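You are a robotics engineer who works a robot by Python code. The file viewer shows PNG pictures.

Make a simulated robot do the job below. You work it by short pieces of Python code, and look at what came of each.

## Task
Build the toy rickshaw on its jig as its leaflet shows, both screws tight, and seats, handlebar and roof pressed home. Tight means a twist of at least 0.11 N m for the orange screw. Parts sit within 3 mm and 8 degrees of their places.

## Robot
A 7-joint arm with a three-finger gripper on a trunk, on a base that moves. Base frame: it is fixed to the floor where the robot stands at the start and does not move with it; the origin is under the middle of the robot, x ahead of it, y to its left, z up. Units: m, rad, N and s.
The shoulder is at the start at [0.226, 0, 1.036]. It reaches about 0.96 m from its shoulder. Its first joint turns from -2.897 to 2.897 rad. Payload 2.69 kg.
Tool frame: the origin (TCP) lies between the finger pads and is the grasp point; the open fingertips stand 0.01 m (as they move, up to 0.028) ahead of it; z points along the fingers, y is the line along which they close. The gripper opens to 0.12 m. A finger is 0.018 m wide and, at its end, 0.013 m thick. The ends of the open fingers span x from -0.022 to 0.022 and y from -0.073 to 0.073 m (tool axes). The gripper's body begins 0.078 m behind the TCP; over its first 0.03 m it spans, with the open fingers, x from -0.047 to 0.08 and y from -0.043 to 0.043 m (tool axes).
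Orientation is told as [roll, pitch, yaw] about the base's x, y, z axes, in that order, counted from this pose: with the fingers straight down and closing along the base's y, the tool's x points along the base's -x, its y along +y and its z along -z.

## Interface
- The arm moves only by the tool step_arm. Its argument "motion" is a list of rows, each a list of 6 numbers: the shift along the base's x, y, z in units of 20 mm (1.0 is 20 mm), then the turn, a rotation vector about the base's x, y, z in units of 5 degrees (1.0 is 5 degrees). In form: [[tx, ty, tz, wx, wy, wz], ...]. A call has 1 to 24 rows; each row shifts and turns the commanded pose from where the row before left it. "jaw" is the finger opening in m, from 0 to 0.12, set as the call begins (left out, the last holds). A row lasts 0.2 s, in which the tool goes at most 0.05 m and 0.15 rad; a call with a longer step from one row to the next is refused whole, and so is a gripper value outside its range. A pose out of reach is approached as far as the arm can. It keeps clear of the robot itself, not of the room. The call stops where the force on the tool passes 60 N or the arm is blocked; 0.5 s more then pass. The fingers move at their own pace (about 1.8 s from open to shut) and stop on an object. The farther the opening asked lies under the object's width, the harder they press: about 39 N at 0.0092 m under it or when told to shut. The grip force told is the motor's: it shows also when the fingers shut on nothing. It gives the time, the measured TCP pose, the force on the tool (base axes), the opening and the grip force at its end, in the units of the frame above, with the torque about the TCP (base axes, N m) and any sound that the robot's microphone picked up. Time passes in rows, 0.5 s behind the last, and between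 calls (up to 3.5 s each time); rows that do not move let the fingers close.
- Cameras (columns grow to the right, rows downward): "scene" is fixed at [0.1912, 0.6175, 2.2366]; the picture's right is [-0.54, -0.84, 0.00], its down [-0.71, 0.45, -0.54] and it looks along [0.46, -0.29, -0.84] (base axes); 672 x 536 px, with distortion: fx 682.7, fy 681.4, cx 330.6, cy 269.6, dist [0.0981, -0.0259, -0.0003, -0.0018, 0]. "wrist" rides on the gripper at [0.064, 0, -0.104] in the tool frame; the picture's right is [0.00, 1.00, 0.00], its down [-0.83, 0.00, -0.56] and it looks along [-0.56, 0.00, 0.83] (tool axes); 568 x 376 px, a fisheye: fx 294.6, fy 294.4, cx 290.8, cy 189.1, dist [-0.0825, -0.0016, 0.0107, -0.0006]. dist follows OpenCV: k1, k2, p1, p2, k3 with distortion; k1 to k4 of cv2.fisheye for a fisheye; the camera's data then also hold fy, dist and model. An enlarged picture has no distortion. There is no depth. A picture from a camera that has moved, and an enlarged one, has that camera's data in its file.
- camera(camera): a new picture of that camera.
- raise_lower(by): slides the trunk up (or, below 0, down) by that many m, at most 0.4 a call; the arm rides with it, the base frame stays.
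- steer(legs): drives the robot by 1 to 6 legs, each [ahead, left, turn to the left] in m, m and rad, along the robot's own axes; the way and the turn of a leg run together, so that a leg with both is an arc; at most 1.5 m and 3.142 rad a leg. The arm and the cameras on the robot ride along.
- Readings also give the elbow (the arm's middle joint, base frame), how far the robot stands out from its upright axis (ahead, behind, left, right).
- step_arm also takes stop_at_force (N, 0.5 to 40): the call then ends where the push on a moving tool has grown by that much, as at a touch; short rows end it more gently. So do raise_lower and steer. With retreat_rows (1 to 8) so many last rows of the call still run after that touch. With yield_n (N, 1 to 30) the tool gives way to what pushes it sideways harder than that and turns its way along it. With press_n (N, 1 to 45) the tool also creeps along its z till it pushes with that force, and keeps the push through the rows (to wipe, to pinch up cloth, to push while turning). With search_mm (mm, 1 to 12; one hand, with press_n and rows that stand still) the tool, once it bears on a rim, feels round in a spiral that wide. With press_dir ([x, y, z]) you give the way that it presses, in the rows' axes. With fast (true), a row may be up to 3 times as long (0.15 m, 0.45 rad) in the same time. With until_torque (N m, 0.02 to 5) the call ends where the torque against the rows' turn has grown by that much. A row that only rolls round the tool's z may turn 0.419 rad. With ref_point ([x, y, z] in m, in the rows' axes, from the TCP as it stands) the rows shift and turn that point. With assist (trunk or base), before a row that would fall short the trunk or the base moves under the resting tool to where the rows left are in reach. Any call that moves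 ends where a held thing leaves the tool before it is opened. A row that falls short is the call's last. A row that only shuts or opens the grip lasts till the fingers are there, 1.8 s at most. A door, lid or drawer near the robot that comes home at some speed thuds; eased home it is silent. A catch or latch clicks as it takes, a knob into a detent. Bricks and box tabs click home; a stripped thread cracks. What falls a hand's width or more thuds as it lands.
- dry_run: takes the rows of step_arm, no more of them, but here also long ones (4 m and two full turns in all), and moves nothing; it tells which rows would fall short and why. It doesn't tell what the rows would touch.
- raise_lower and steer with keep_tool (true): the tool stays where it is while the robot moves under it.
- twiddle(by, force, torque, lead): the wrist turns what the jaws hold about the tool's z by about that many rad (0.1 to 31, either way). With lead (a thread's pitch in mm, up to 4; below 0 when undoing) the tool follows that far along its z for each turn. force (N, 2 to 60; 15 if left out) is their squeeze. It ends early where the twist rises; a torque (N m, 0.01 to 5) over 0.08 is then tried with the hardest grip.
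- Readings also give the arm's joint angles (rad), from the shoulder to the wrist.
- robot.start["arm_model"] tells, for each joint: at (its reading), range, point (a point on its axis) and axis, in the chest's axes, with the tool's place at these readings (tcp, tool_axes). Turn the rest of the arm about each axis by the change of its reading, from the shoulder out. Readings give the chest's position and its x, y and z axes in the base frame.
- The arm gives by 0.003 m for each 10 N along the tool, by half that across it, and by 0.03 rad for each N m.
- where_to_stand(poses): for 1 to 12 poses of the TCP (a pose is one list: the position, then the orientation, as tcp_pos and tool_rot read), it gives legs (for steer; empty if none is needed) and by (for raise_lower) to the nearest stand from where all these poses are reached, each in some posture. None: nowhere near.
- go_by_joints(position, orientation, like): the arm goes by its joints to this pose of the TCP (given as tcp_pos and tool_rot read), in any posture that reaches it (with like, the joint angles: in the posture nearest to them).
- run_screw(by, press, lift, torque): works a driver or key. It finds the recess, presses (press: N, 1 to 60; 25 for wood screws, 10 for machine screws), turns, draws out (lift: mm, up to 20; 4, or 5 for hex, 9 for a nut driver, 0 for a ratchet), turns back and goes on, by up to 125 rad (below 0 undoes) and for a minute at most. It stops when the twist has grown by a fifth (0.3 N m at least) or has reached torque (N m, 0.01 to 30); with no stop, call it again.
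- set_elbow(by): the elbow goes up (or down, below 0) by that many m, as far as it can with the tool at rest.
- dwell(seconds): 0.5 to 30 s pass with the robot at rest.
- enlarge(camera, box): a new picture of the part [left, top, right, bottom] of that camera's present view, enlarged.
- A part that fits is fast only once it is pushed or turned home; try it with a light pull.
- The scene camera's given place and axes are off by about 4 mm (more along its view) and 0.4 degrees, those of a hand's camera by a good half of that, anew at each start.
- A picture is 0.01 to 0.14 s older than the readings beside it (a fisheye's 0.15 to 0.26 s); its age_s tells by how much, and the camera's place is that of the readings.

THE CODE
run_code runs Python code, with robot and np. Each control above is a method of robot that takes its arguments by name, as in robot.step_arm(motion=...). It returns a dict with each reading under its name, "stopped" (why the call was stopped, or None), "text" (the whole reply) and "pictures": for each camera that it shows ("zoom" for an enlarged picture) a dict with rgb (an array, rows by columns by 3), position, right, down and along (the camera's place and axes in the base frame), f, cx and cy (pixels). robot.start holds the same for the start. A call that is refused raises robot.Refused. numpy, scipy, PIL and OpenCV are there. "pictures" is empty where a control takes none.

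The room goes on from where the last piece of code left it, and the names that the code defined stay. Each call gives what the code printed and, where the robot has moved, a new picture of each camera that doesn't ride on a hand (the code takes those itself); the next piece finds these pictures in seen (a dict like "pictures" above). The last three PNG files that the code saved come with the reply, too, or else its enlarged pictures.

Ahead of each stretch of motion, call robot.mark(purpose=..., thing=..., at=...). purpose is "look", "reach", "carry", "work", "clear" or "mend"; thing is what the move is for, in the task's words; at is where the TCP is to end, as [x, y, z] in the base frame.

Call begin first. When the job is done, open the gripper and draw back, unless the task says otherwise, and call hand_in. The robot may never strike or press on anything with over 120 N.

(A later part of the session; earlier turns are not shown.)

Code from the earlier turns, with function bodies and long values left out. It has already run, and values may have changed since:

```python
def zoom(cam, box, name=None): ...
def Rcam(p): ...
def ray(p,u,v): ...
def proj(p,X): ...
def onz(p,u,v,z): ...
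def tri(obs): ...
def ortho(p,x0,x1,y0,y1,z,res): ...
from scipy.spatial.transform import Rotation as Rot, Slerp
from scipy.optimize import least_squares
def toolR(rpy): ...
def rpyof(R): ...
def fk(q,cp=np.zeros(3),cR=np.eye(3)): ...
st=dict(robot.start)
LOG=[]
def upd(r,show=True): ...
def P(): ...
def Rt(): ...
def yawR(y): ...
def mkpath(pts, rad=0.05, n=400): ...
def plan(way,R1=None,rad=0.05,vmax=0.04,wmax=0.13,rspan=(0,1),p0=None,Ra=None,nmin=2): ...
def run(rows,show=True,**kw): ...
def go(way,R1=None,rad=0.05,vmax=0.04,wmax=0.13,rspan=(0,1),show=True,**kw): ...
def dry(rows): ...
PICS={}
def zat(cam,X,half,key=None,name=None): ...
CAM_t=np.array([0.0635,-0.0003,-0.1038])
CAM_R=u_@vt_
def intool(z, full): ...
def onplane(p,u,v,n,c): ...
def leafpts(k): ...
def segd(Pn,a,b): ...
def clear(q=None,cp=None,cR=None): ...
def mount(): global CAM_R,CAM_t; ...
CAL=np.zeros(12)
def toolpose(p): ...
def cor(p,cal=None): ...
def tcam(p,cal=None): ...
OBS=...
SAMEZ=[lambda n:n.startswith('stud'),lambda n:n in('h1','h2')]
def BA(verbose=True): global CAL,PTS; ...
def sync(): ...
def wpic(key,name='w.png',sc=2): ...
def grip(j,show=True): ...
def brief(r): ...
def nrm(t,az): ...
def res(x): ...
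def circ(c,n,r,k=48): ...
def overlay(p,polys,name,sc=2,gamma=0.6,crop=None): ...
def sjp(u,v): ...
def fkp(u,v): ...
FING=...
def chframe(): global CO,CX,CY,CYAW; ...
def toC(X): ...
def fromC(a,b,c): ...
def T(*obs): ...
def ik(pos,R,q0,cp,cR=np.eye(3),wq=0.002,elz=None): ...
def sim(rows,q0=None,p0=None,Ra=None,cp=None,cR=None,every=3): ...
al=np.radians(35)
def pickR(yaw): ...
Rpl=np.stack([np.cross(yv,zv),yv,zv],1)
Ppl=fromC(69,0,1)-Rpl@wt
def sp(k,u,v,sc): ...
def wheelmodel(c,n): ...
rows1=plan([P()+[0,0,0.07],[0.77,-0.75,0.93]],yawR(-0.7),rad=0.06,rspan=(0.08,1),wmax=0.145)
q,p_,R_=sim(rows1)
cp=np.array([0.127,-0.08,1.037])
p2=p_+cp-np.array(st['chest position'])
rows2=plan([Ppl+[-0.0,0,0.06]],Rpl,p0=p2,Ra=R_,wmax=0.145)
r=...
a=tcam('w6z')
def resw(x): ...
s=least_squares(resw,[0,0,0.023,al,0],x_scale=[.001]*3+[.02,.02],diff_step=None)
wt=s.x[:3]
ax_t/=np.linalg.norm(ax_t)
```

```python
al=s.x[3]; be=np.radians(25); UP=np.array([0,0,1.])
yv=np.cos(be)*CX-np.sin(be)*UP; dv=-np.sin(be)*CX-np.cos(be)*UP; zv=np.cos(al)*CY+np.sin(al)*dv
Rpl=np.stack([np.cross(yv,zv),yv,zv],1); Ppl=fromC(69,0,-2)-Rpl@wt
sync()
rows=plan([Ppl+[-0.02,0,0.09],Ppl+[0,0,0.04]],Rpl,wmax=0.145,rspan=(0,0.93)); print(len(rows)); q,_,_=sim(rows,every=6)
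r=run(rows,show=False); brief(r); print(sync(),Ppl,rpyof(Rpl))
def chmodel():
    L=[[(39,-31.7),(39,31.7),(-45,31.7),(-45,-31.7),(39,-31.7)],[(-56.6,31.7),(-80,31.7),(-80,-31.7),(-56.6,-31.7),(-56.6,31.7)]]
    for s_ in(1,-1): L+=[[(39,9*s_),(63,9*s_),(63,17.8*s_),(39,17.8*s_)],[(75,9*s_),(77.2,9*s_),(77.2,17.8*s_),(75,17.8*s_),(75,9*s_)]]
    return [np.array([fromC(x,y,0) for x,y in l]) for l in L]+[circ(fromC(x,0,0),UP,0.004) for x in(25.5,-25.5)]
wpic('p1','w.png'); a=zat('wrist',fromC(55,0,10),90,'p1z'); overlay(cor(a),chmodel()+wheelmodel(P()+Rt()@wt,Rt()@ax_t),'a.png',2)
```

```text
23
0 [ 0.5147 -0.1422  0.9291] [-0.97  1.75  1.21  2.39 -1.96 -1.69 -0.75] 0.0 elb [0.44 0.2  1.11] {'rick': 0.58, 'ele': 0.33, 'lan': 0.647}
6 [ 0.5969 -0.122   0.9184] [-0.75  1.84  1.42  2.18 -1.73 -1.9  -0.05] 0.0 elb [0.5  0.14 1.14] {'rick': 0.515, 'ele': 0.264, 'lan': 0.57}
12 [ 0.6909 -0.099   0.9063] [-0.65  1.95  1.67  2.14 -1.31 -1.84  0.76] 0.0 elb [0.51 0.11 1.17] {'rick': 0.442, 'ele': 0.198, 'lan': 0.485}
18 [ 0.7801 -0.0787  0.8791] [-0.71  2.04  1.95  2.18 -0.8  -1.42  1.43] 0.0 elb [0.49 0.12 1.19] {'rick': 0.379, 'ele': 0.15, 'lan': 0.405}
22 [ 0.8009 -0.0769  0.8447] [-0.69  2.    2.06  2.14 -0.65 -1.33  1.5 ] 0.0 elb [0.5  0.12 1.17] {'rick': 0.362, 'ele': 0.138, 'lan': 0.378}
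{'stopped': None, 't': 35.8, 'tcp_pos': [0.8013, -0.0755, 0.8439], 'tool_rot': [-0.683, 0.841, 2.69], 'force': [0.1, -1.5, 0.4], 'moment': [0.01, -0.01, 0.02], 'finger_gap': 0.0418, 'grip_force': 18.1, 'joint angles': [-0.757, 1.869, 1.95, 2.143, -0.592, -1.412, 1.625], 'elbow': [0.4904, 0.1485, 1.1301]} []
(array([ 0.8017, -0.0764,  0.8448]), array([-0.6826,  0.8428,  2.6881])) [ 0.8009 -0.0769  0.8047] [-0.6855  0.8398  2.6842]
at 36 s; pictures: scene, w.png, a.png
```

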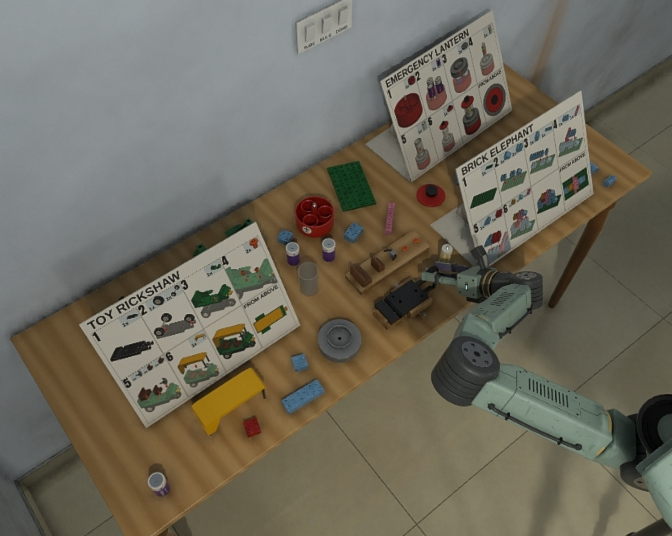

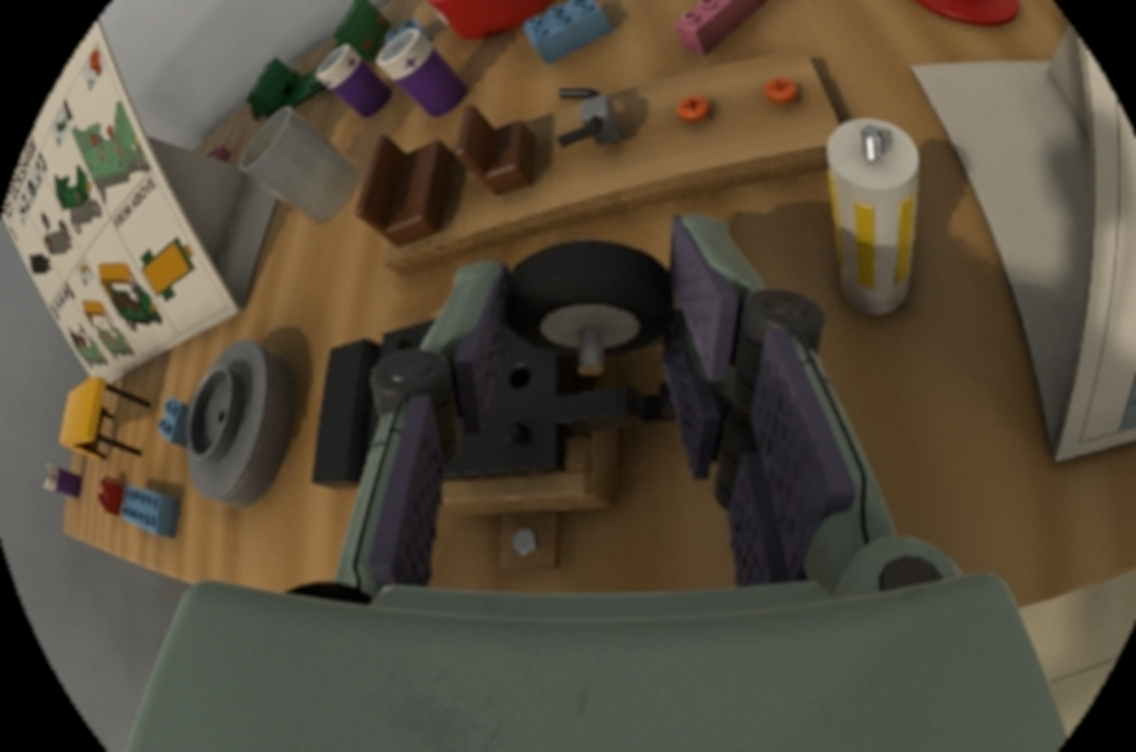

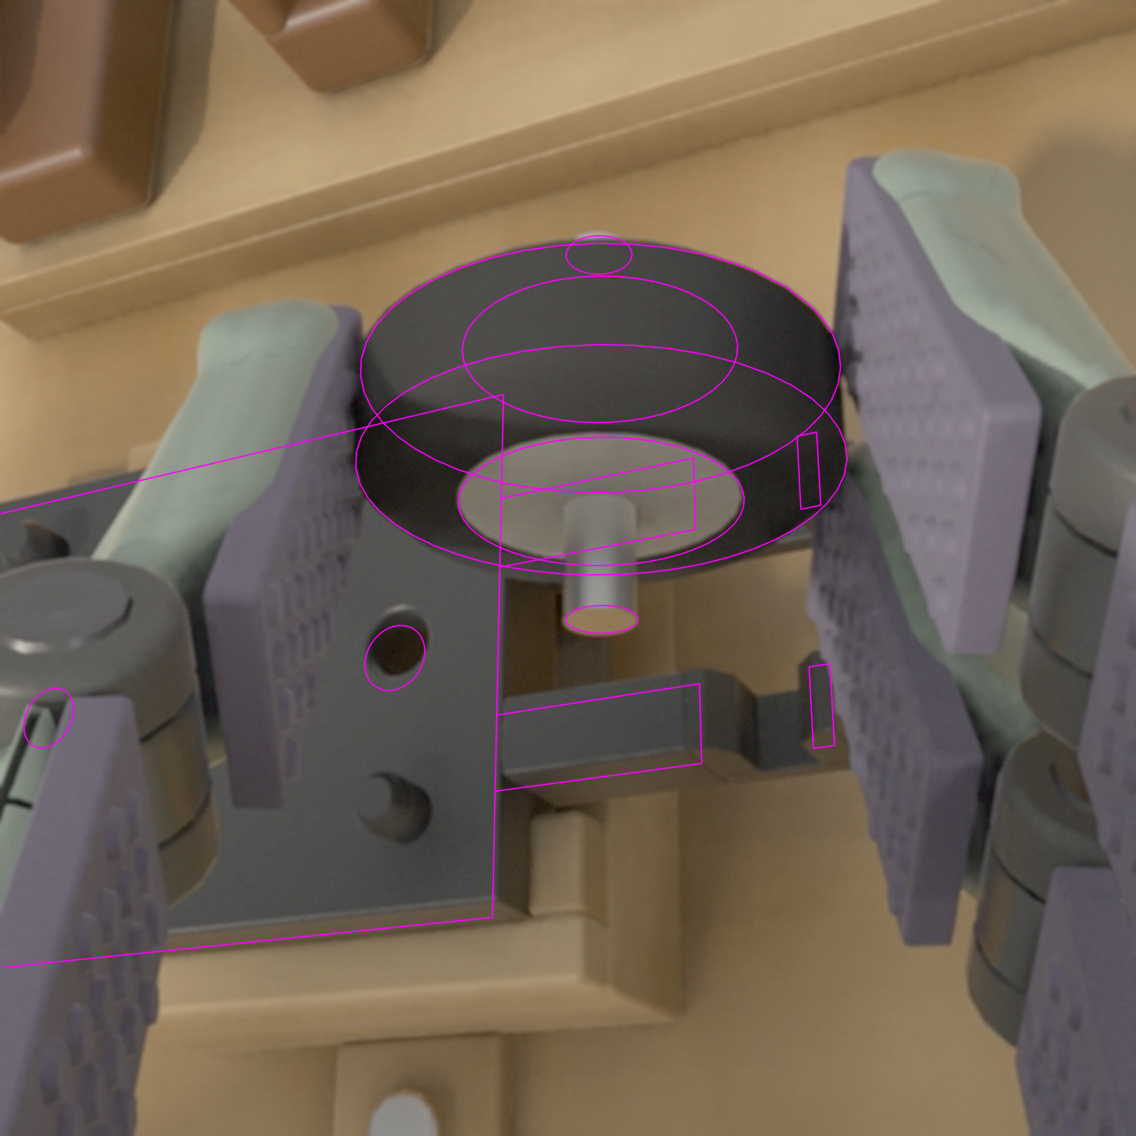

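```python
zat('wrist',(345,55),55,'p1scr','a.png'); zat('wrist',(235,80),60,'p1seat','b.png'); a=zat('wrist',(280,225),60,'p1f'); overlay(cor(a),[],'c.png',1)
zat('wrist',(130,60),45,'p1back'); zat('wrist',(65,220),45,'p1roof');
```

```text
at 36 s; pictures: a.png, b.png, c.png
```

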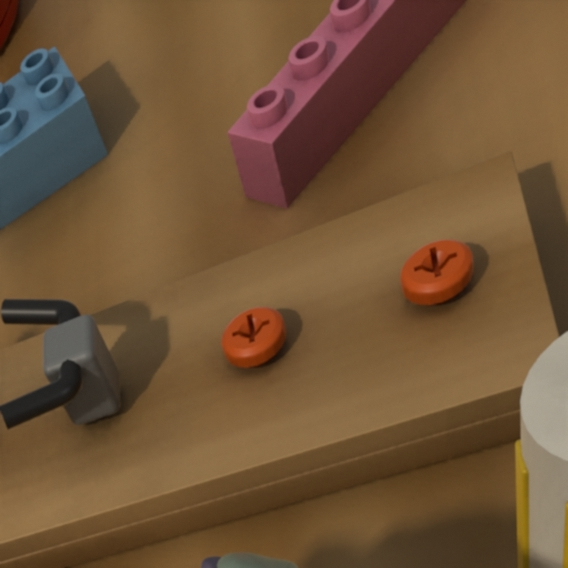

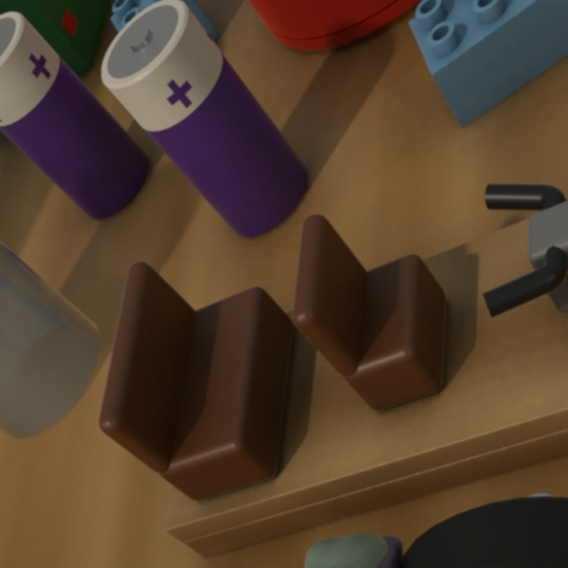

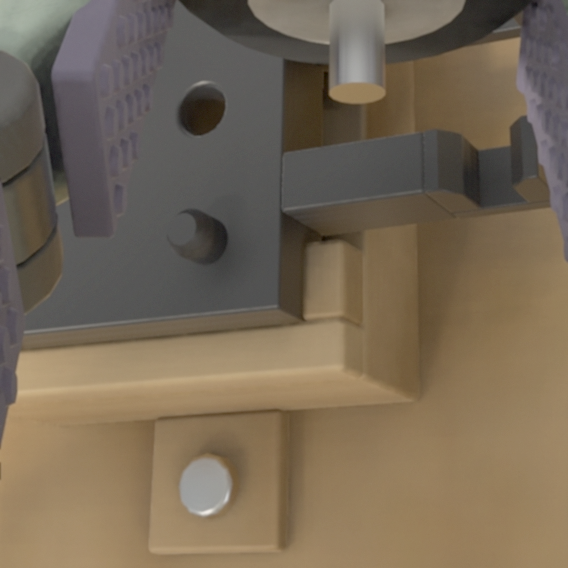

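```python
overlay(cor('stray'),[],'a.png',1.5,0.8); overlay(cor('p1back'),[],'b.png',1,0.7); overlay(cor('p1roof'),[],'c.png',1,0.7)
```

```text
at 36 s; pictures: a.png, b.png, c.png
```

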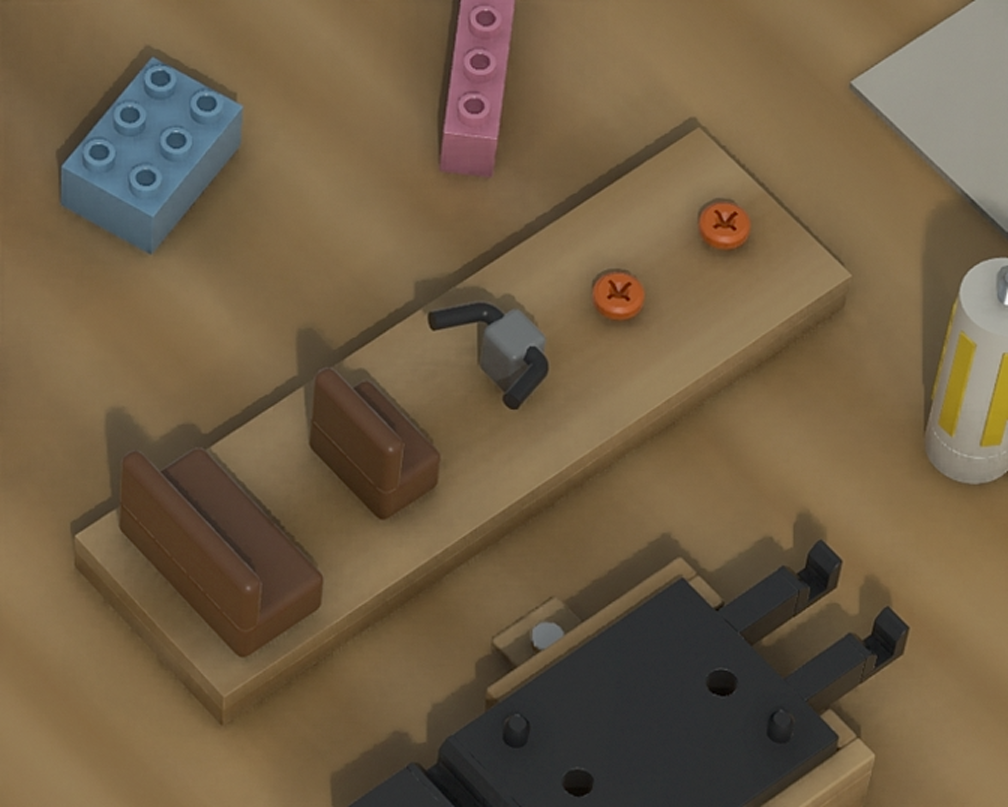

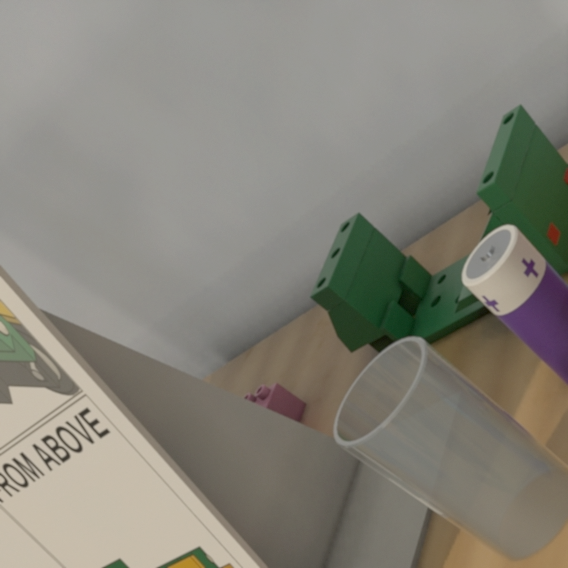

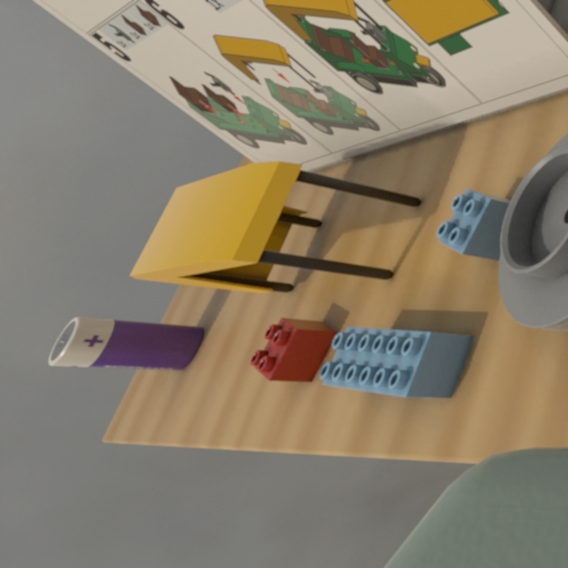

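```python
STN={}
def skey(p): return tuple(np.round(p['position'],5))+tuple(np.round(p['along'],4))
def cor(p,cal=None,stn=None):
    if isinstance(p,str): p=PICS[p]
    cal=CAL if cal is None else cal; stn=STN if stn is None else stn; q=dict(p)
    if p.get('cam','wrist')=='wrist':
        t,R=toolpose(p); d=stn.get(skey(p))
        if d is not None: t=t+d[:3]; R=Rot.from_rotvec(d[3:]).as_matrix()@R
        q['position']=t+R@(CAM_t+cal[:3]); M=CAM_R@Rot.from_rotvec(cal[3:6]).as_matrix().T@R.T; q['T']=(t,R)
    else:
        q['position']=p['position']+cal[6:9]; M=Rcam(p)@Rot.from_rotvec(cal[9:12]).as_matrix().T
    q['right'],q['down'],q['along']=M; return q
def BA(verbose=()):
    global CAL,PTS,STN
    names=list(OBS); X0=np.array([tri([(cor(k),u,v) for k,u,v in OBS[n]])[0] for n in names]); nf=max(f[5] for f in FING)+1
    keys=sorted({o[0] for n in names for o in OBS[n]}); stns=sorted({skey(PICS[k]) for k in keys if PICS[k].get('cam','wrist')=='wrist'}); ns=len(stns)
    O=[(i,keys.index(k),Rcam(PICS[k])@ray(PICS[k],u,v)[1],(1.0 if 'model' not in PICS[k] else 0.7)/PICS[k]['f']) for i,n in enumerate(names) for k,u,v in OBS[n]]
    oi=np.array([o[0] for o in O]); ok=np.array([o[1] for o in O]); od=np.array([o[2] for o in O]); osg=np.array([o[3] for o in O]); o0=13+nf
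    def unpack(x): return x[:12],{s_:x[o0+6*i:o0+6*i+6] for i,s_ in enumerate(stns)},x[o0+6*ns:].reshape(-1,3)
    def res(x):
        cal,stn,X=unpack(x); fz=x[12:12+nf]; ins=x[12+nf]
        C=[cor(k,cal,stn) for k in keys]; Cp=np.array([c['position'] for c in C]); CR=np.array([Rcam(c) for c in C])
        v=np.einsum('nij,nj->ni',CR[ok],X[oi]-Cp[ok]); dist=np.linalg.norm(v,axis=1)
        out=[((v/dist[:,None]-od)/np.hypot(osg,0.0002/dist)[:,None]).ravel()]
        for k,u,v_,fx,fy,i in FING: out.append((proj(tcam(k,cal),[fx,fy+np.sign(fy)*ins,fz[i]])[0]-[u,v_])/3.0)
        for f in SAMEZ:
            zz=np.array([Xi[2] for n,Xi in zip(names,X) if f(n)]); out.append((zz-zz.mean())/0.0002)
        out+=[cal/np.array([.003]*3+[.005]*3+[.006]*3+[.007]*3),[(fz[0]-0.010)/0.001,ins/0.0007],(x[o0:o0+6*ns].reshape(-1,6)/np.array([.0007]*3+[.0015]*3)).ravel()]
        return np.concatenate(out)
    x0=np.r_[CAL,[0.01]+[0.028]*(nf-1),0,np.concatenate([STN.get(s_,np.zeros(6)) for s_ in stns]),X0.ravel()]
    s=least_squares(res,x0,loss='soft_l1',x_scale=0.001,max_nfev=12)
    CAL,STN,X=unpack(s.x); PTS=dict(zip(names,X))
    sd=np.sqrt(np.diag(np.linalg.inv(s.jac.T@s.jac)))
    print('cal',CAL,'\nsd',sd[:12],'\ntipz,ins',s.x[12:13+nf],'rms',np.sqrt(np.mean(s.fun**2)))
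    for n in names:
        e=T(*OBS[n])[1]
        if n in verbose or e.max()>1: print(n,PTS[n],e)
    return s
OBS['h1'].append(('p1f',202,108)); OBS['cFN'].append(('p1f',278,307)); OBS['bolt'].append(('p1f',205.5,487))
OBS['pin1']=[fkp(897,543),sjp(376,630),('p1f',181,229)]
OBS['sc1']=[('t0z',188,292),('p1scr',251,330),sp('stray',619,289,1.5)]
OBS['sc2']=[('t0z',83.5,300.5),('p1scr',436,264),sp('stray',725,220,1.5)]
OBS['stud_p1']=[('t0z',197,441),('p1scr',265,100),sp('stray',474,105,1.5)]
OBS['stud_p2']=[('t0z',175,462),('p1scr',307,50),sp('stray',479.5,61,1.5)]
OBS['stud_c']=[('t0z',356,513),('p1seat',442,33),sp('stray',145,177,1.5)]
OBS['stud_2'].append(('p1roof',394,379))
s=BA(('h1','h2','sc1','sc2','pin1','stud_c')); chframe()
for k,v in STN.items(): print(np.round(k[:3],2),v)
t,R=cor('p1z')['T']; print('wheel in C',toC(t+R@wt),R@ax_t,CY)
```

```text
cal [ 0.0023 -0.0019 -0.0064 -0.0014  0.0063  0.0049  0.0021 -0.0017 -0.0014  0.0032  0.0004 -0.0002] 
sd [0.0004 0.0003 0.0012 0.0017 0.0019 0.0017 0.0042 0.0043 0.0044 0.0028 0.0029 0.0019] 
tipz,ins [0.0092 0.0275 0.0269 0.0001] rms 3.2505648018644138
lanc [ 1.2061 -0.5926  0.8177] [1.3 1.4 1.6 0.8]
h1 [ 0.8162 -0.0266  0.7936] [0.1 0.1 0.2]
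h2 [0.8116 0.0243 0.7936] [0.1 0.1]
stud_w [ 0.8972 -0.6798  0.781 ] [1.4 1.4]
pin1 [ 0.7954 -0.0303  0.801 ] [0.3 0.2 0.1]
sc1 [ 0.9416 -0.0847  0.7807] [0.5 0.1 0.6]
sc2 [ 0.9451 -0.1247  0.7807] [0.1 0.2 0.1]
stud_c [1.0459 0.0043 0.7811] [19.5  9.3 11. ]
chassis [ 0.8139 -0.0012  0.7936] -1.4834463928903197 0.0873499339045769
[0.43 0.34 1.1 ] [ 0.0004 -0.0001  0.0001  0.0001 -0.0003 -0.0002]
[0.66 0.   1.16] [-0.0002 -0.0004 -0.     -0.      0.0004  0.0006]
[ 0.76 -0.13  0.95] [-0.0014 -0.0005  0.0004  0.0002  0.0003 -0.0009]
[ 0.83 -0.89  0.88] [-0.0002  0.0002 -0.0002 -0.0002 -0.      0.    ]
[ 0.95 -0.7   1.16] [ 0.0003 -0.0001  0.     -0.0001 -0.0002  0.0003]
[ 1.   -0.81  0.92] [-0.0013 -0.     -0.0004 -0.      0.0001  0.0009]
[ 1.   -0.81  0.99] [ 0.0006 -0.0004  0.0004  0.0001 -0.0001 -0.0011]
wheel in C [68.6135 -0.7362 39.0166] [0.9957 0.0922 0.0022] [ 0.9962  0.0872 -0.    ]
at 36 s; pictures: none, as the robot has not moved
```

```python
del OBS['stud_c'],OBS['stud_w']
s=BA(('h1','h2','sc1','sc2')); chframe()
def settrue(k):
    t,R=cor(k)['T']; st['tcp_pos']=t; st['tool_rot']=rpyof(R)
settrue('p1z'); print(toC(P()+Rt()@wt))
Ppl=fromC(69,0,-2.5)-Rt()@wt
r=go([Ppl],None,vmax=0.012,stop_at_force=4,show=False); brief(r); sync(); print(toC(P()+Rt()@wt))
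a=zat('wrist',fromC(62,0,0),75,'p2z'); overlay(cor(a),[],'a.png',1.5); zat('scene',fromC(60,0,0),45,None,'b.png');
```

```text
cal [ 0.0024 -0.002  -0.0059 -0.0022  0.0046  0.0044  0.0024 -0.0012 -0.0018  0.0031  0.0003  0.0005] 
sd [0.0004 0.0003 0.0011 0.0017 0.0019 0.0017 0.0044 0.0043 0.0044 0.0029 0.0029 0.0019] 
tipz,ins [0.0093 0.0274 0.0268 0.    ] rms 0.39152833886748717
lanc [ 1.2068 -0.592   0.8174] [1.5 1.2 1.9 0.5]
h1 [ 0.8172 -0.026   0.7929] [0.1 0.1 0.2]
h2 [0.8125 0.0249 0.7929] [0.1 0.1]
sc1 [ 0.9429 -0.0841  0.7798] [0.4 0.1 0.5]
sc2 [ 0.9466 -0.1242  0.7797] [0.2 0.1 0.1]
chassis [ 0.8149 -0.0005  0.7929] -1.47893879097234 0.09185753582255662
[68.9806 -1.4984 39.8887]
{'stopped': "stopped in row 5: the force on the tool changed by as much as was asked; the commanded pose now lies on the row's line, as far along as the tool got", 't': 38.4, 'tcp_pos': [0.8048, -0.0773, 0.805], 'tool_rot': [-0.683, 0.843, 2.689], 'force': [-0.2, 0.5, -0.1], 'moment': [0.05, 0.01, -0.02], 'finger_gap': 0.0418, 'grip_force': 17.7, 'joint angles': [-0.724, 1.798, 2.025, 2.107, -0.506, -1.415, 1.588], 'elbow': [0.5036, 0.1459, 1.097]} ["stopped in row 5: the force on the tool changed by as much as was asked; the commanded pose now lies on the row's line, as far along as the tool got"]
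[71.6787  1.3489 -0.1676]
at 38 s; pictures: scene, a.png, b.png
```

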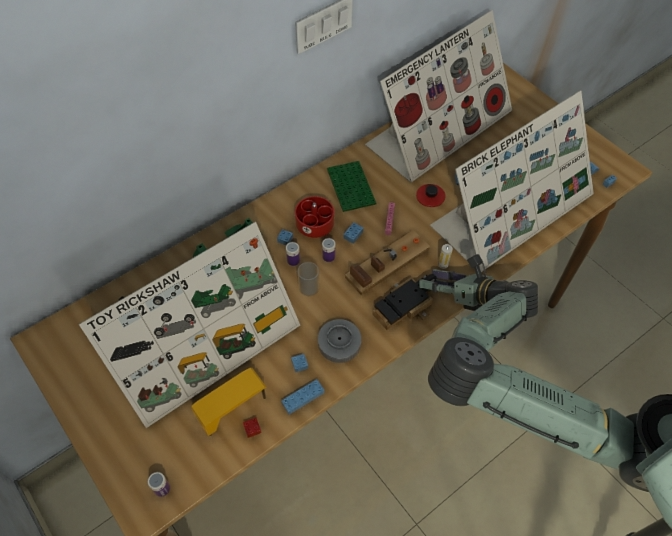

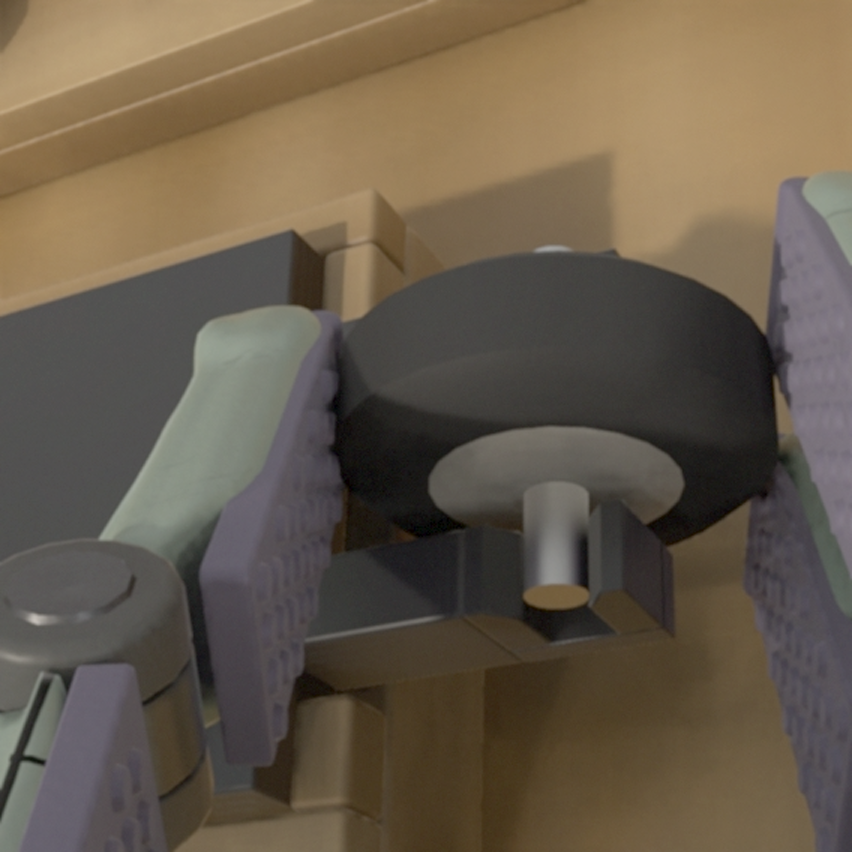

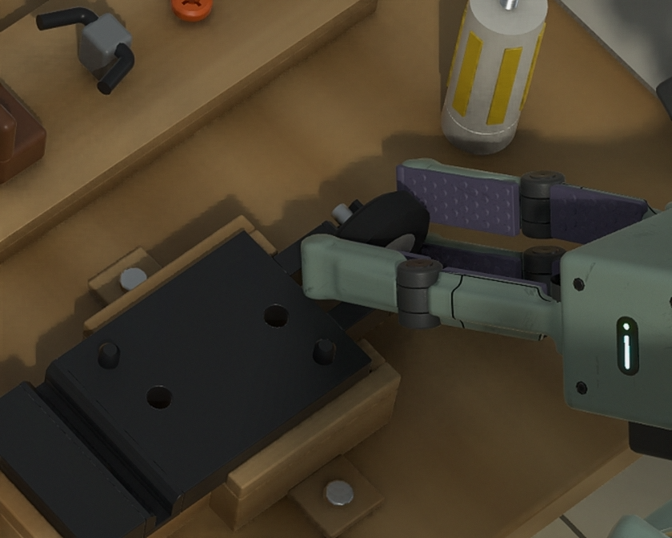

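```python
robot.mark(purpose='clear',thing='front wheel',at=(P()+[-0.02,0,0.06]).round(4).tolist())
r=grip(0.051,False); brief(r); sync()
a=zat('wrist',fromC(62,0,0),75,'p3z'); overlay(cor(a),wheelmodel(fromC(69,0,-6.5),CY)+chmodel(),'a.png',1.5); zat('scene',fromC(60,0,0),45,None,'b.png');
```

```text
{'stopped': None, 't': 39.0, 'tcp_pos': [0.803, -0.0774, 0.805], 'tool_rot': [-0.683, 0.843, 2.689], 'force': [0.7, 0.9, 1.1], 'moment': [-0.02, -0.01, 0.01], 'finger_gap': 0.0513, 'grip_force': 0.0, 'joint angles': [-0.723, 1.798, 2.025, 2.108, -0.506, -1.419, 1.587], 'elbow': [0.5036, 0.1459, 1.097]} ['mean force: [-0.19, 0.13, 0.6]']
at 39 s; pictures: scene, a.png, b.png
```

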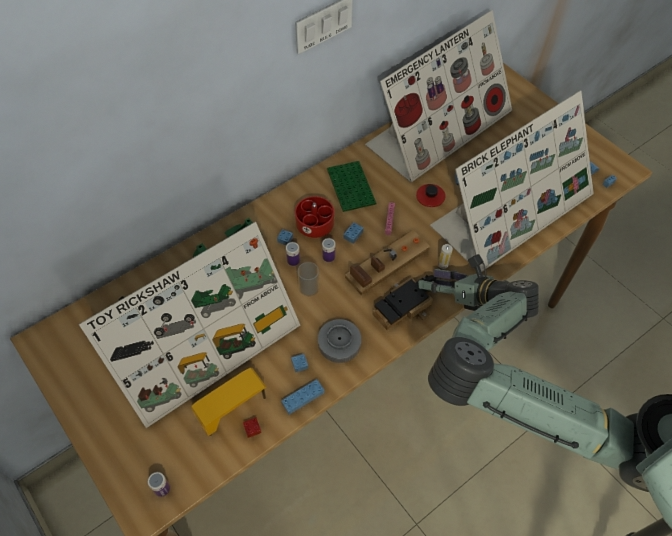

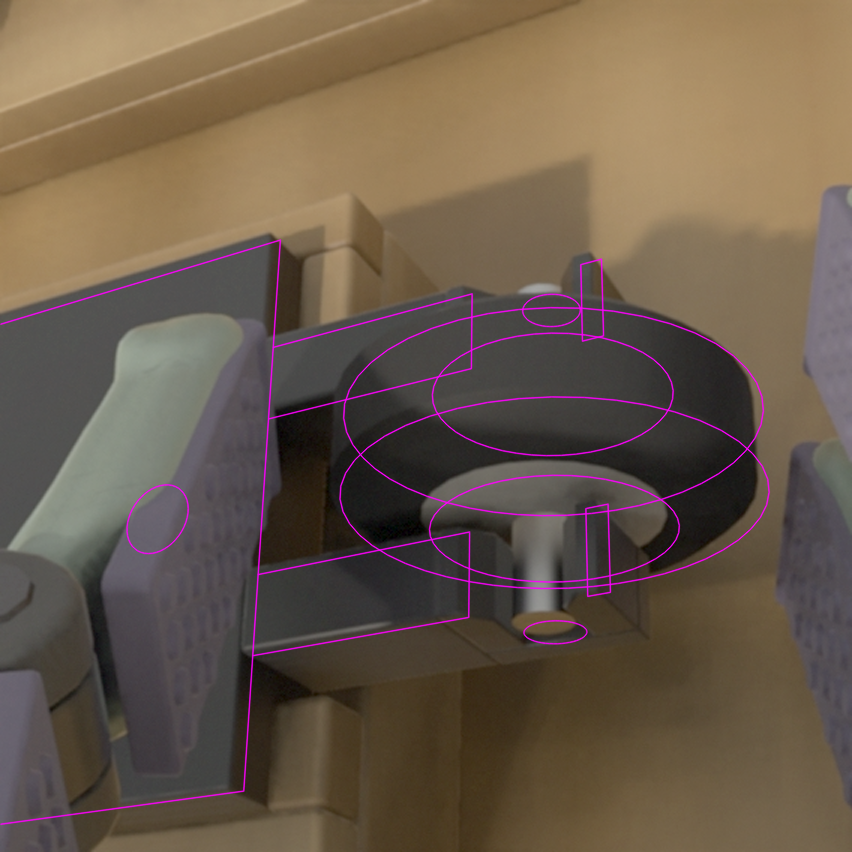

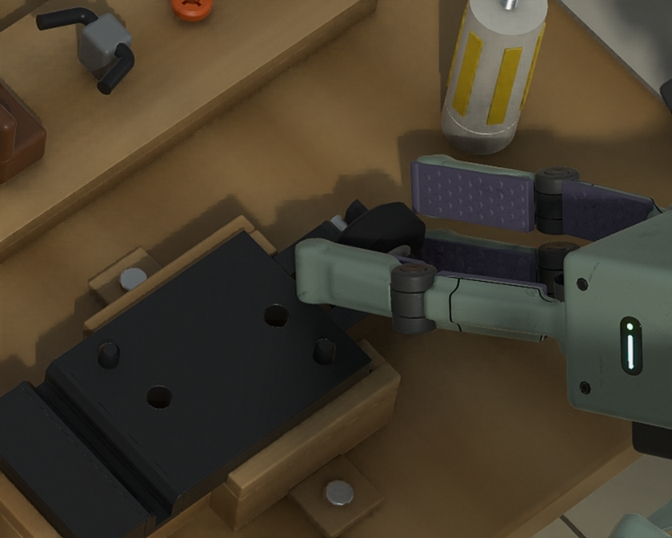

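```python
sync(); p0=P(); w1=p0-Rt()[:,2]*0.03-dv*0.05
rows=plan([w1,[0.745,-0.03,1.07]],yawR(0.03),rad=0.035,rspan=(0.14,1),wmax=0.148); print(len(rows)); sim(rows,every=5)
r=run(rows,show=False); brief(r)
zat('scene',fromC(20,0,0),50,'sj2','b.png'); zat('wrist',fromC(10,0,0),70,'j1all','a.png');
```

```text
27
0 [ 0.8028 -0.0787  0.8073] [-0.72  1.8   2.02  2.11 -0.51 -1.42  1.59] 0.0 elb [0.5  0.14 1.1 ] {'rick': 0.356, 'ele': 0.13, 'lan': 0.369}
5 [ 0.7872 -0.0989  0.8516] [-0.76  1.91  1.95  2.2  -0.59 -1.36  1.72] 0.0 elb [0.49 0.15 1.14] {'rick': 0.388, 'ele': 0.123, 'lan': 0.383}
10 [ 0.7739 -0.0914  0.9088] [-1.06  2.14  1.8   2.25 -0.83 -0.75  2.53] 0.0 elb [0.4  0.18 1.22] {'rick': 0.401, 'ele': 0.152, 'lan': 0.415}
15 [ 0.764  -0.0702  0.9644] [-1.22  2.14  1.83  2.28 -0.64 -0.39  2.98] 0.1139 elb [0.35 0.21 1.22] {'rick': 0.403, 'ele': 0.166, 'lan': 0.433}
20 [ 0.754  -0.0491  1.02  ] [-1.08  2.12  1.5   1.69  0.95  1.26  1.94] 0.0 elb [0.39 0.19 1.23] {'rick': 0.413, 'ele': 0.235, 'lan': 0.497}
25 [ 0.7455 -0.0311  1.0672] [-0.89  2.14  1.49  1.44  1.    1.69  2.48] 0.0 elb [0.43 0.15 1.23] {'rick': 0.424, 'ele': 0.272, 'lan': 0.534}
26 [ 0.745 -0.03   1.07 ] [-0.88  2.14  1.49  1.43  1.01  1.72  2.51] 0.0 elb [0.44 0.14 1.23] {'rick': 0.424, 'ele': 0.274, 'lan': 0.537}
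{'stopped': None, 't': 42.3, 'tcp_pos': [0.7681, -0.085, 0.9271], 'tool_rot': [-0.771, 0.311, 1.632], 'force': [-0.2, -1.3, 0.1], 'moment': [0.01, -0.03, -0.01], 'finger_gap': 0.0513, 'grip_force': 0.0, 'joint angles': [-1.155, 2.162, 1.724, 2.213, -1.11, -0.609, 3.012], 'elbow': [0.3716, 0.1954, 1.2314]} ['out of reach, approached as far as the arm can: row 1 (row 1: joint 2, 7 at its end (1 is at the shoulder); short by 0.009 m and 0.105 rad)']
at 42 s; pictures: scene, b.png, a.png
```

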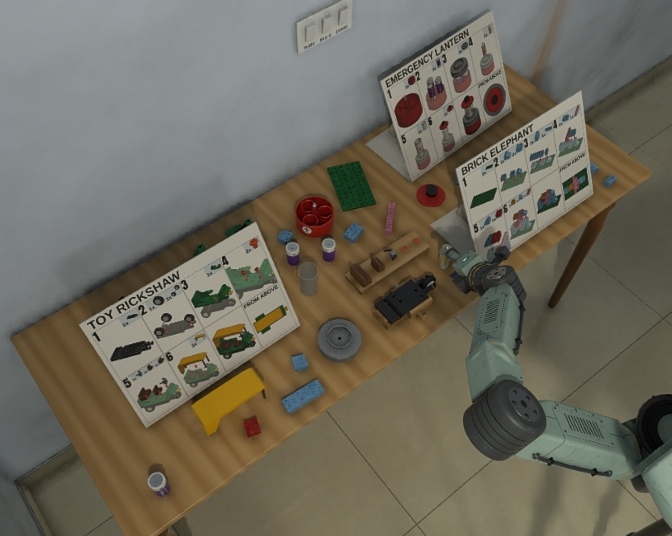

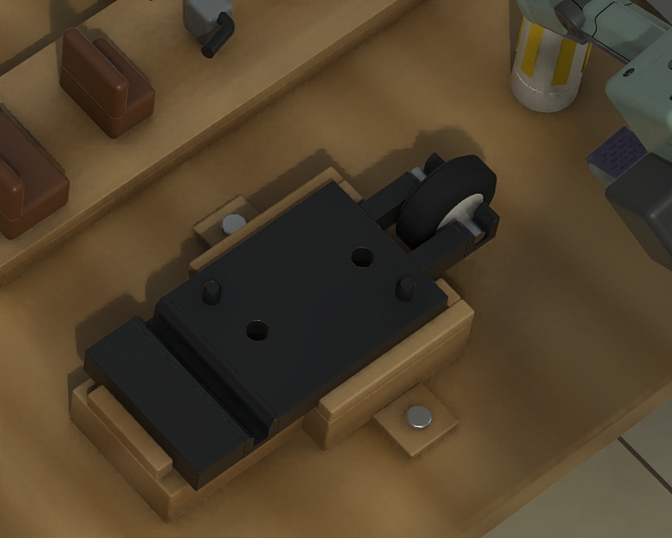

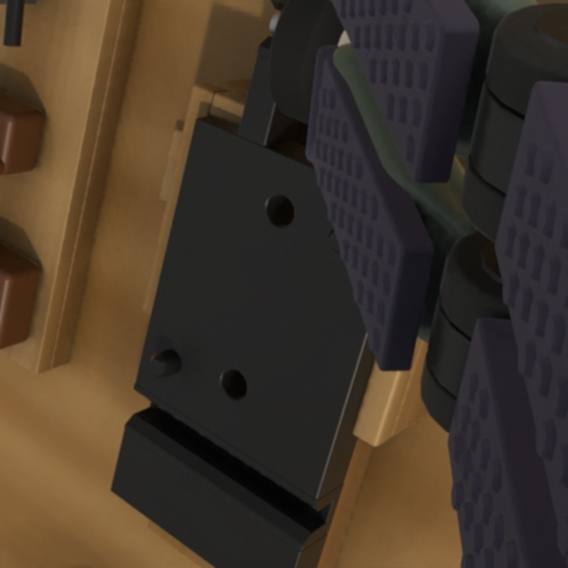

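```python
def run(rows,show=False,**kw):
    for i in range(0,len(rows),24):
        r=upd(robot.step_arm(motion=rows[i:i+24],**kw),show=False)
        if r['stopped'] or 'out of reach' in r['text']: break
    if show: print(r['text'])
    return r
def sim(rows,q0=None,p0=None,Ra=None,cp=None,cR=None,every=0,elz=None):
    q=np.array(st['joint angles']) if q0 is None else q0; p=P() if p0 is None else np.array(p0); R=Rt() if Ra is None else Ra
    cp=np.array(st['chest position']) if cp is None else cp; cR=np.array(st['chest axes']).T if cR is None else cR
    emax=0; cmin=9
    for i,r_ in enumerate(np.array(rows)):
        p=p+r_[:3]*0.02; R=Rot.from_rotvec(r_[3:]*np.radians(5)).as_matrix()@R
        q,e=ik(p,R,q,cp,cR,elz=elz); emax=max(emax,e); c={k:min(v) for k,v in clear(q,cp,cR).items()}; cmin=min(cmin,*c.values())
        if (every and i%every==0) or i==len(rows)-1: print(i,p,np.round(q,2),round(e,4),'elb',np.round(fk(q,cp,cR)[2][3],2),c)
    sim.emax=emax; sim.cmin=cmin; print('rows',len(rows),'emax',round(emax,4),'cmin',cmin)
    return q,p,R
def go(way,R1=None,rad=0.05,vmax=0.04,wmax=0.14,rspan=(0,1),cmin=0.075,check=True,**kw):
    rows=plan(way,R1,rad,vmax,wmax,rspan)
    if check:
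        sim(rows); assert sim.emax<0.002 and sim.cmin>=cmin,'check failed, nothing moved'
    r=run(rows,**kw); brief(r); sync(); return r
sync(); cp=np.array(st['chest position']); cR=np.array(st['chest axes']).T
qa=np.array(st['joint angles']); qb,e=ik(np.array([0.745,-0.03,1.07]),yawR(0.03),np.array([-0.85,2.12,1.4,1.5,-2.05,-1.78,-0.79]),cp,cR); print(qb,e)
for a_ in np.linspace(0,1,7): q=qa+(qb-qa)*a_; print(fk(q,cp,cR)[0],min(clear(q)['ele']))
```

```text
[-0.8697  2.0654  1.401   1.4283 -2.048  -1.7871 -0.6678] 3.3135757820135144e-06
[ 0.7688 -0.0842  0.9278] 0.167
[ 0.8007 -0.0511  0.9539] 0.185
[ 0.8141 -0.0265  0.977 ] 0.206
[ 0.8119 -0.0131  0.9976] 0.224
[ 0.7975 -0.011   1.0178] 0.239
[ 0.7742 -0.0181  1.041 ] 0.253
[ 0.745 -0.03   1.07 ] 0.274
at 42 s; pictures: none, as the robot has not moved
```

```python
robot.mark(purpose='reach',thing='rear axle',at=[1.12,0.52,1.07])
r=upd(robot.go_by_joints(position=[0.745,-0.03,1.07],orientation=[0,0,0.03],like=qb.tolist()),False); brief(r)
assert not r['stopped'] and P()[2]>1.06
def drive(x,y,h=None,**kw):
    bx,by,_=st['robot x, y, heading']; ca=np.array(st['chest axes'])[0]; bh=np.arctan2(ca[1],ca[0]); d=np.array([x-bx,y-by]); dh=0 if h is None else h-bh
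    a=bh+dh/2; c,s_=np.cos(a),np.sin(a); k=1 if abs(dh)<1e-3 else (dh/2)/np.sin(dh/2)
    r=upd(robot.steer(legs=[[k*(c*d[0]+s_*d[1]),k*(-s_*d[0]+c*d[1]),dh]],**kw),False); brief(r); print(r['robot x, y, heading']); sync(); return r
drive(0.37,0.47,0.02); print(clear())
wpic('x0','w.png');
```

```text
{'stopped': None, 't': 47.0, 'tcp_pos': [0.7457, -0.0301, 1.0702], 'tool_rot': [-0.001, -0.006, 0.035], 'force': [0.4, 0.2, 0.5], 'moment': [-0.02, 0.0, 0.03], 'finger_gap': 0.0513, 'grip_force': 0.0, 'joint angles': [-0.862, 2.016, 1.346, 1.431, -1.991, -1.831, -0.695], 'elbow': [0.4539, 0.1549, 1.1978]} []
{'stopped': "stopped in leg 1: the robot was blocked (the scanner: something stands in the base's way); the commanded pose is now the measured one", 't': 54.8, 'tcp_pos': [1.0171, 0.3817, 1.0696], 'tool_rot': [-0.001, -0.005, 0.04], 'force': [0.3, 0.5, 0.7], 'moment': [0.02, 0.02, -0.02], 'finger_gap': 0.0513, 'grip_force': 0.1, 'joint angles': [-0.862, 2.016, 1.344, 1.433, -1.991, -1.829, -0.695], 'elbow': [0.7234, 0.5665, 1.1974]} ['stops so far: 1', "stopped in leg 1: the robot was blocked (the scanner: something stands in the base's way); the commanded pose is now the measured one"]
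[0.2679, 0.3329, 0.029]
{'rick': [0.375, 0.325, 0.3, 0.081], 'ele': [0.68, 0.778, 0.662, 0.593], 'lan': [0.906, 0.923, 0.741, 0.674]}
at 55 s; pictures: scene, w.png
```

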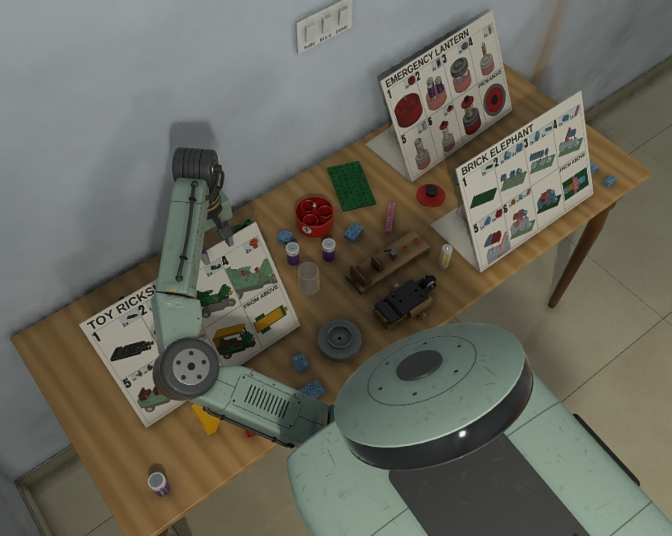

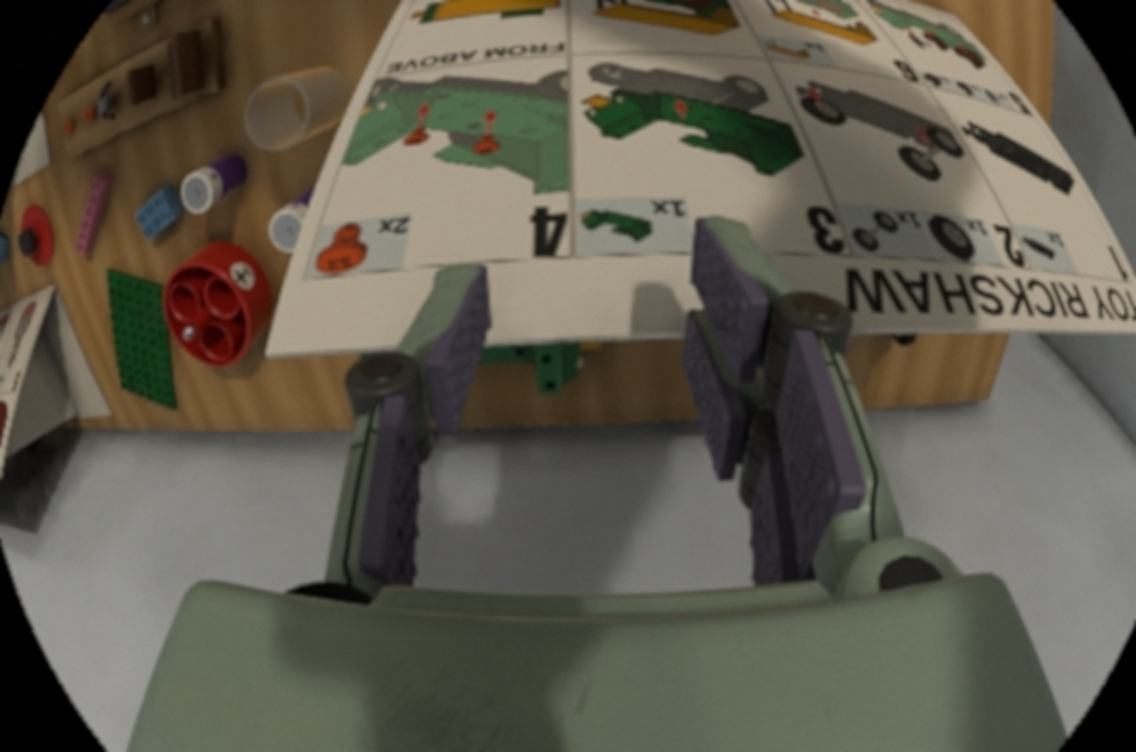

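```python
print(LOG[-1]['text'])
for uv in [(591,430),(654,495),(657,387)]: print('caster',onz(cor('S'),*uv,0.05))
for pose in ([1.17,0.60,0.8,0,0,0],[1.22,0.7,0.8,0,0,0],[1.25,0.3,0.8,0,0,0],[1.28,0.0,0.8,0,0,0],[1.25,0.3,1.15,0,0,0],[0.6,1.0,0.9,0,0,0],[0.2,1.2,0.9,0,0,0]):
    try: print(pose,robot.where_to_stand(poses=[pose])['text'].replace('\n',' '))
    except Exception as e: print(pose,e)
zoom('scene',[130,400,330,536],'a.png');
zat('wrist',(450,170),40,'x0z','b.png');
print(proj(cor('S'),[[0.5,0.6,0],[0.71,0.72,0],[0.6,0.6,0]]))
print('corner',onz(cor('x0'),265/2,353/2,1.0),T(('x0',132.5,176),('S',257,222)))
```

```text
t: 54.8
tcp_pos: [1.0171, 0.3817, 1.0696]
tool_rot: [-0.001, -0.005, 0.04]
force: [0.3, 0.5, 0.7]
moment: [0.02, 0.02, -0.02]
finger_gap: 0.0513
grip_force: 0.1
joint angles: [-0.862, 2.016, 1.344, 1.433, -1.991, -1.829, -0.695]
elbow: [0.7234, 0.5665, 1.1974]
trunk travel left (down, up): [-0.613, 0.0]
robot x, y, heading: [0.2679, 0.3329, 0.029]
stands out: [0.801, 0.306, 0.306, 0.306]
chest position: [0.3924, 0.3367, 1.0361]
chest axes: [[0.9997, 0.0246, 0.0], [-0.0246, 0.9997, 0.0], [0.0, 0.0, 1.0]]
stops so far: 1
stopped in leg 1: the robot was blocked (the scanner: something stands in the base's way); the commanded pose is now the measured one
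caster [ 0.4046 -0.5189  0.05  ]
caster [ 0.1564 -0.5321  0.05  ]
caster [ 0.3989 -0.8107  0.05  ]
[1.17, 0.6, 0.8, 0, 0, 0] legs: [[0.15, 0.0, 0.0]] by: 0.0
[1.22, 0.7, 0.8, 0, 0, 0] legs: [[0.225, 0.075, 0.0]] by: 0.0
[1.25, 0.3, 0.8, 0, 0, 0] legs: [[0.225, 0.0, 0.0]] by: 0.0
[1.28, 0.0, 0.8, 0, 0, 0] legs: [[0.3, -0.075, 0.0]] by: 0.0
[1.25, 0.3, 1.15, 0, 0, 0] legs: [[0.3, -0.075, 0.0]] by: 0.0
[0.6, 1.0, 0.9, 0, 0, 0] legs: [[0.075, 0.0, 0.0], [0.0, 0.0, 0.524]] by: 0.0
[0.2, 1.2, 0.9, 0, 0, 0] legs: [[0.075, 0.0, 0.0], [0.0, 0.0, 1.571]] by: 0.0
[[280.0821 610.5449]
 [210.1443 568.3157]
 [263.306  578.1927]]
corner [1.0633 0.2533 1.    ] (array([1.0519, 0.2658, 1.0186]), array([0.6, 0.6]))
at 55 s; pictures: scene, a.png, b.png
```

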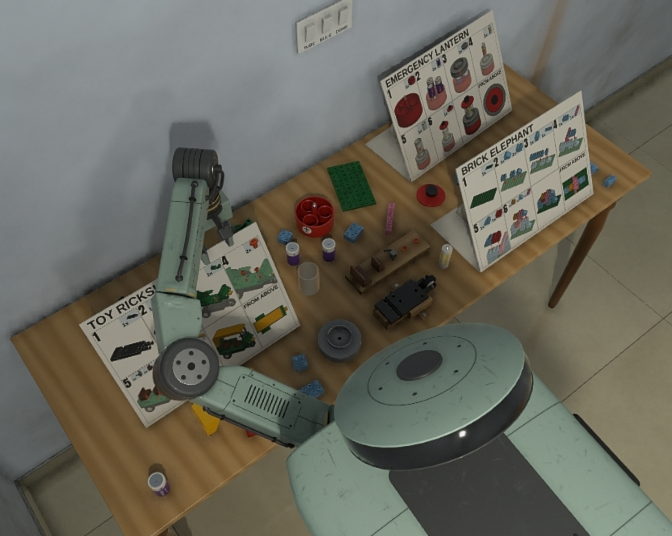

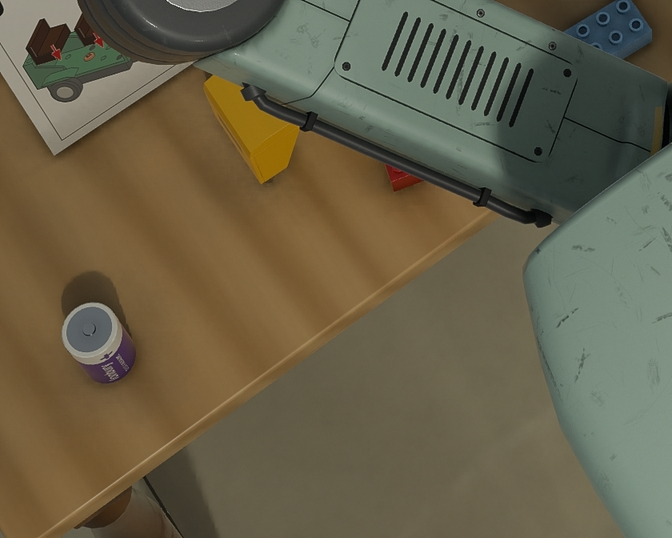

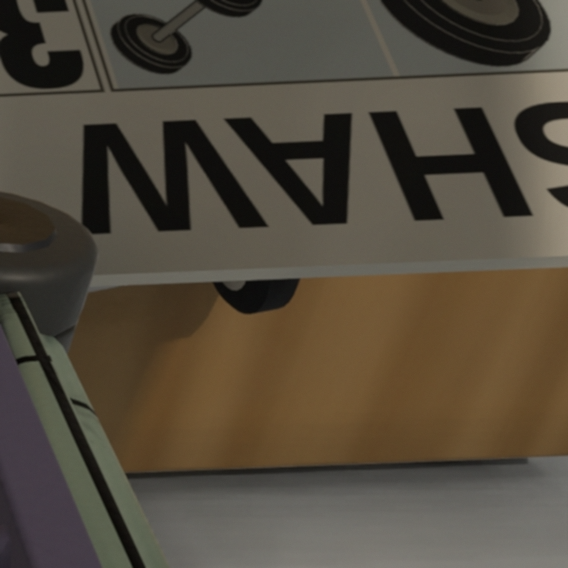

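```python
Sc=cor('S')
LEAF={'rick':np.array([onz(Sc,146,427,0.758),onz(Sc,300,325,0.758),onz(Sc,80,324,1.018),onz(Sc,257,222,1.018)]),
 'ele':np.array([onz(Sc,481,272,0.758),onz(Sc,593,193,0.758),onz(Sc,456,169,1.018),onz(Sc,582,91,1.018)]),
 'lan':np.array([onz(Sc,411,181,0.758),onz(Sc,513,112,0.758),onz(Sc,379,75,1.018),onz(Sc,492,10,1.018)])}
print(LEAF, T(('d0',293,211),('S',582,91)))
print('table far edge',onz(cor('x0'),300,213,0.757),onz(cor('x0z'),130,472,0.757),onz(cor('x0z'),520,457,0.757))
drive(0.43,0.35); print(clear())
wpic('x1','w.png');
```

```text
{'rick': array([[0.8701, 0.6746, 0.758 ],
       [0.9049, 0.2557, 0.758 ],
       [1.0187, 0.6858, 1.018 ],
       [1.0531, 0.2655, 1.018 ]]), 'ele': array([[ 0.7873, -0.2146,  0.758 ],
       [ 0.8246, -0.6336,  0.758 ],
       [ 0.9372, -0.2015,  1.018 ],
       [ 0.969 , -0.6209,  1.018 ]]), 'lan': array([[ 1.1293, -0.2435,  0.758 ],
       [ 1.1808, -0.6559,  0.758 ],
       [ 1.296 , -0.2313,  1.018 ],
       [ 1.3375, -0.6367,  1.018 ]])} (array([ 0.9683, -0.6168,  1.0221]), array([1.7, 1.7]))
table far edge [1.285 0.408 0.757] [1.2598 0.6742 0.757 ] [1.2462 0.8289 0.757 ]
{'stopped': None, 't': 56.5, 'tcp_pos': [1.178, 0.3989, 1.0694], 'tool_rot': [0.0, -0.007, 0.041], 'force': [-0.2, -0.8, -0.6], 'moment': [0.02, 0.0, 0.01], 'finger_gap': 0.0513, 'grip_force': 0.1, 'joint angles': [-0.862, 2.016, 1.346, 1.433, -1.991, -1.829, -0.695], 'elbow': [0.8868, 0.5828, 1.1976]} ['stops so far: 1']
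[0.426, 0.3474, 0.029]
{'rick': [0.229, 0.222, 0.228, 0.145], 'ele': [0.616, 0.779, 0.707, 0.649], 'lan': [0.813, 0.862, 0.702, 0.643]}
at 57 s; pictures: scene, w.png
```

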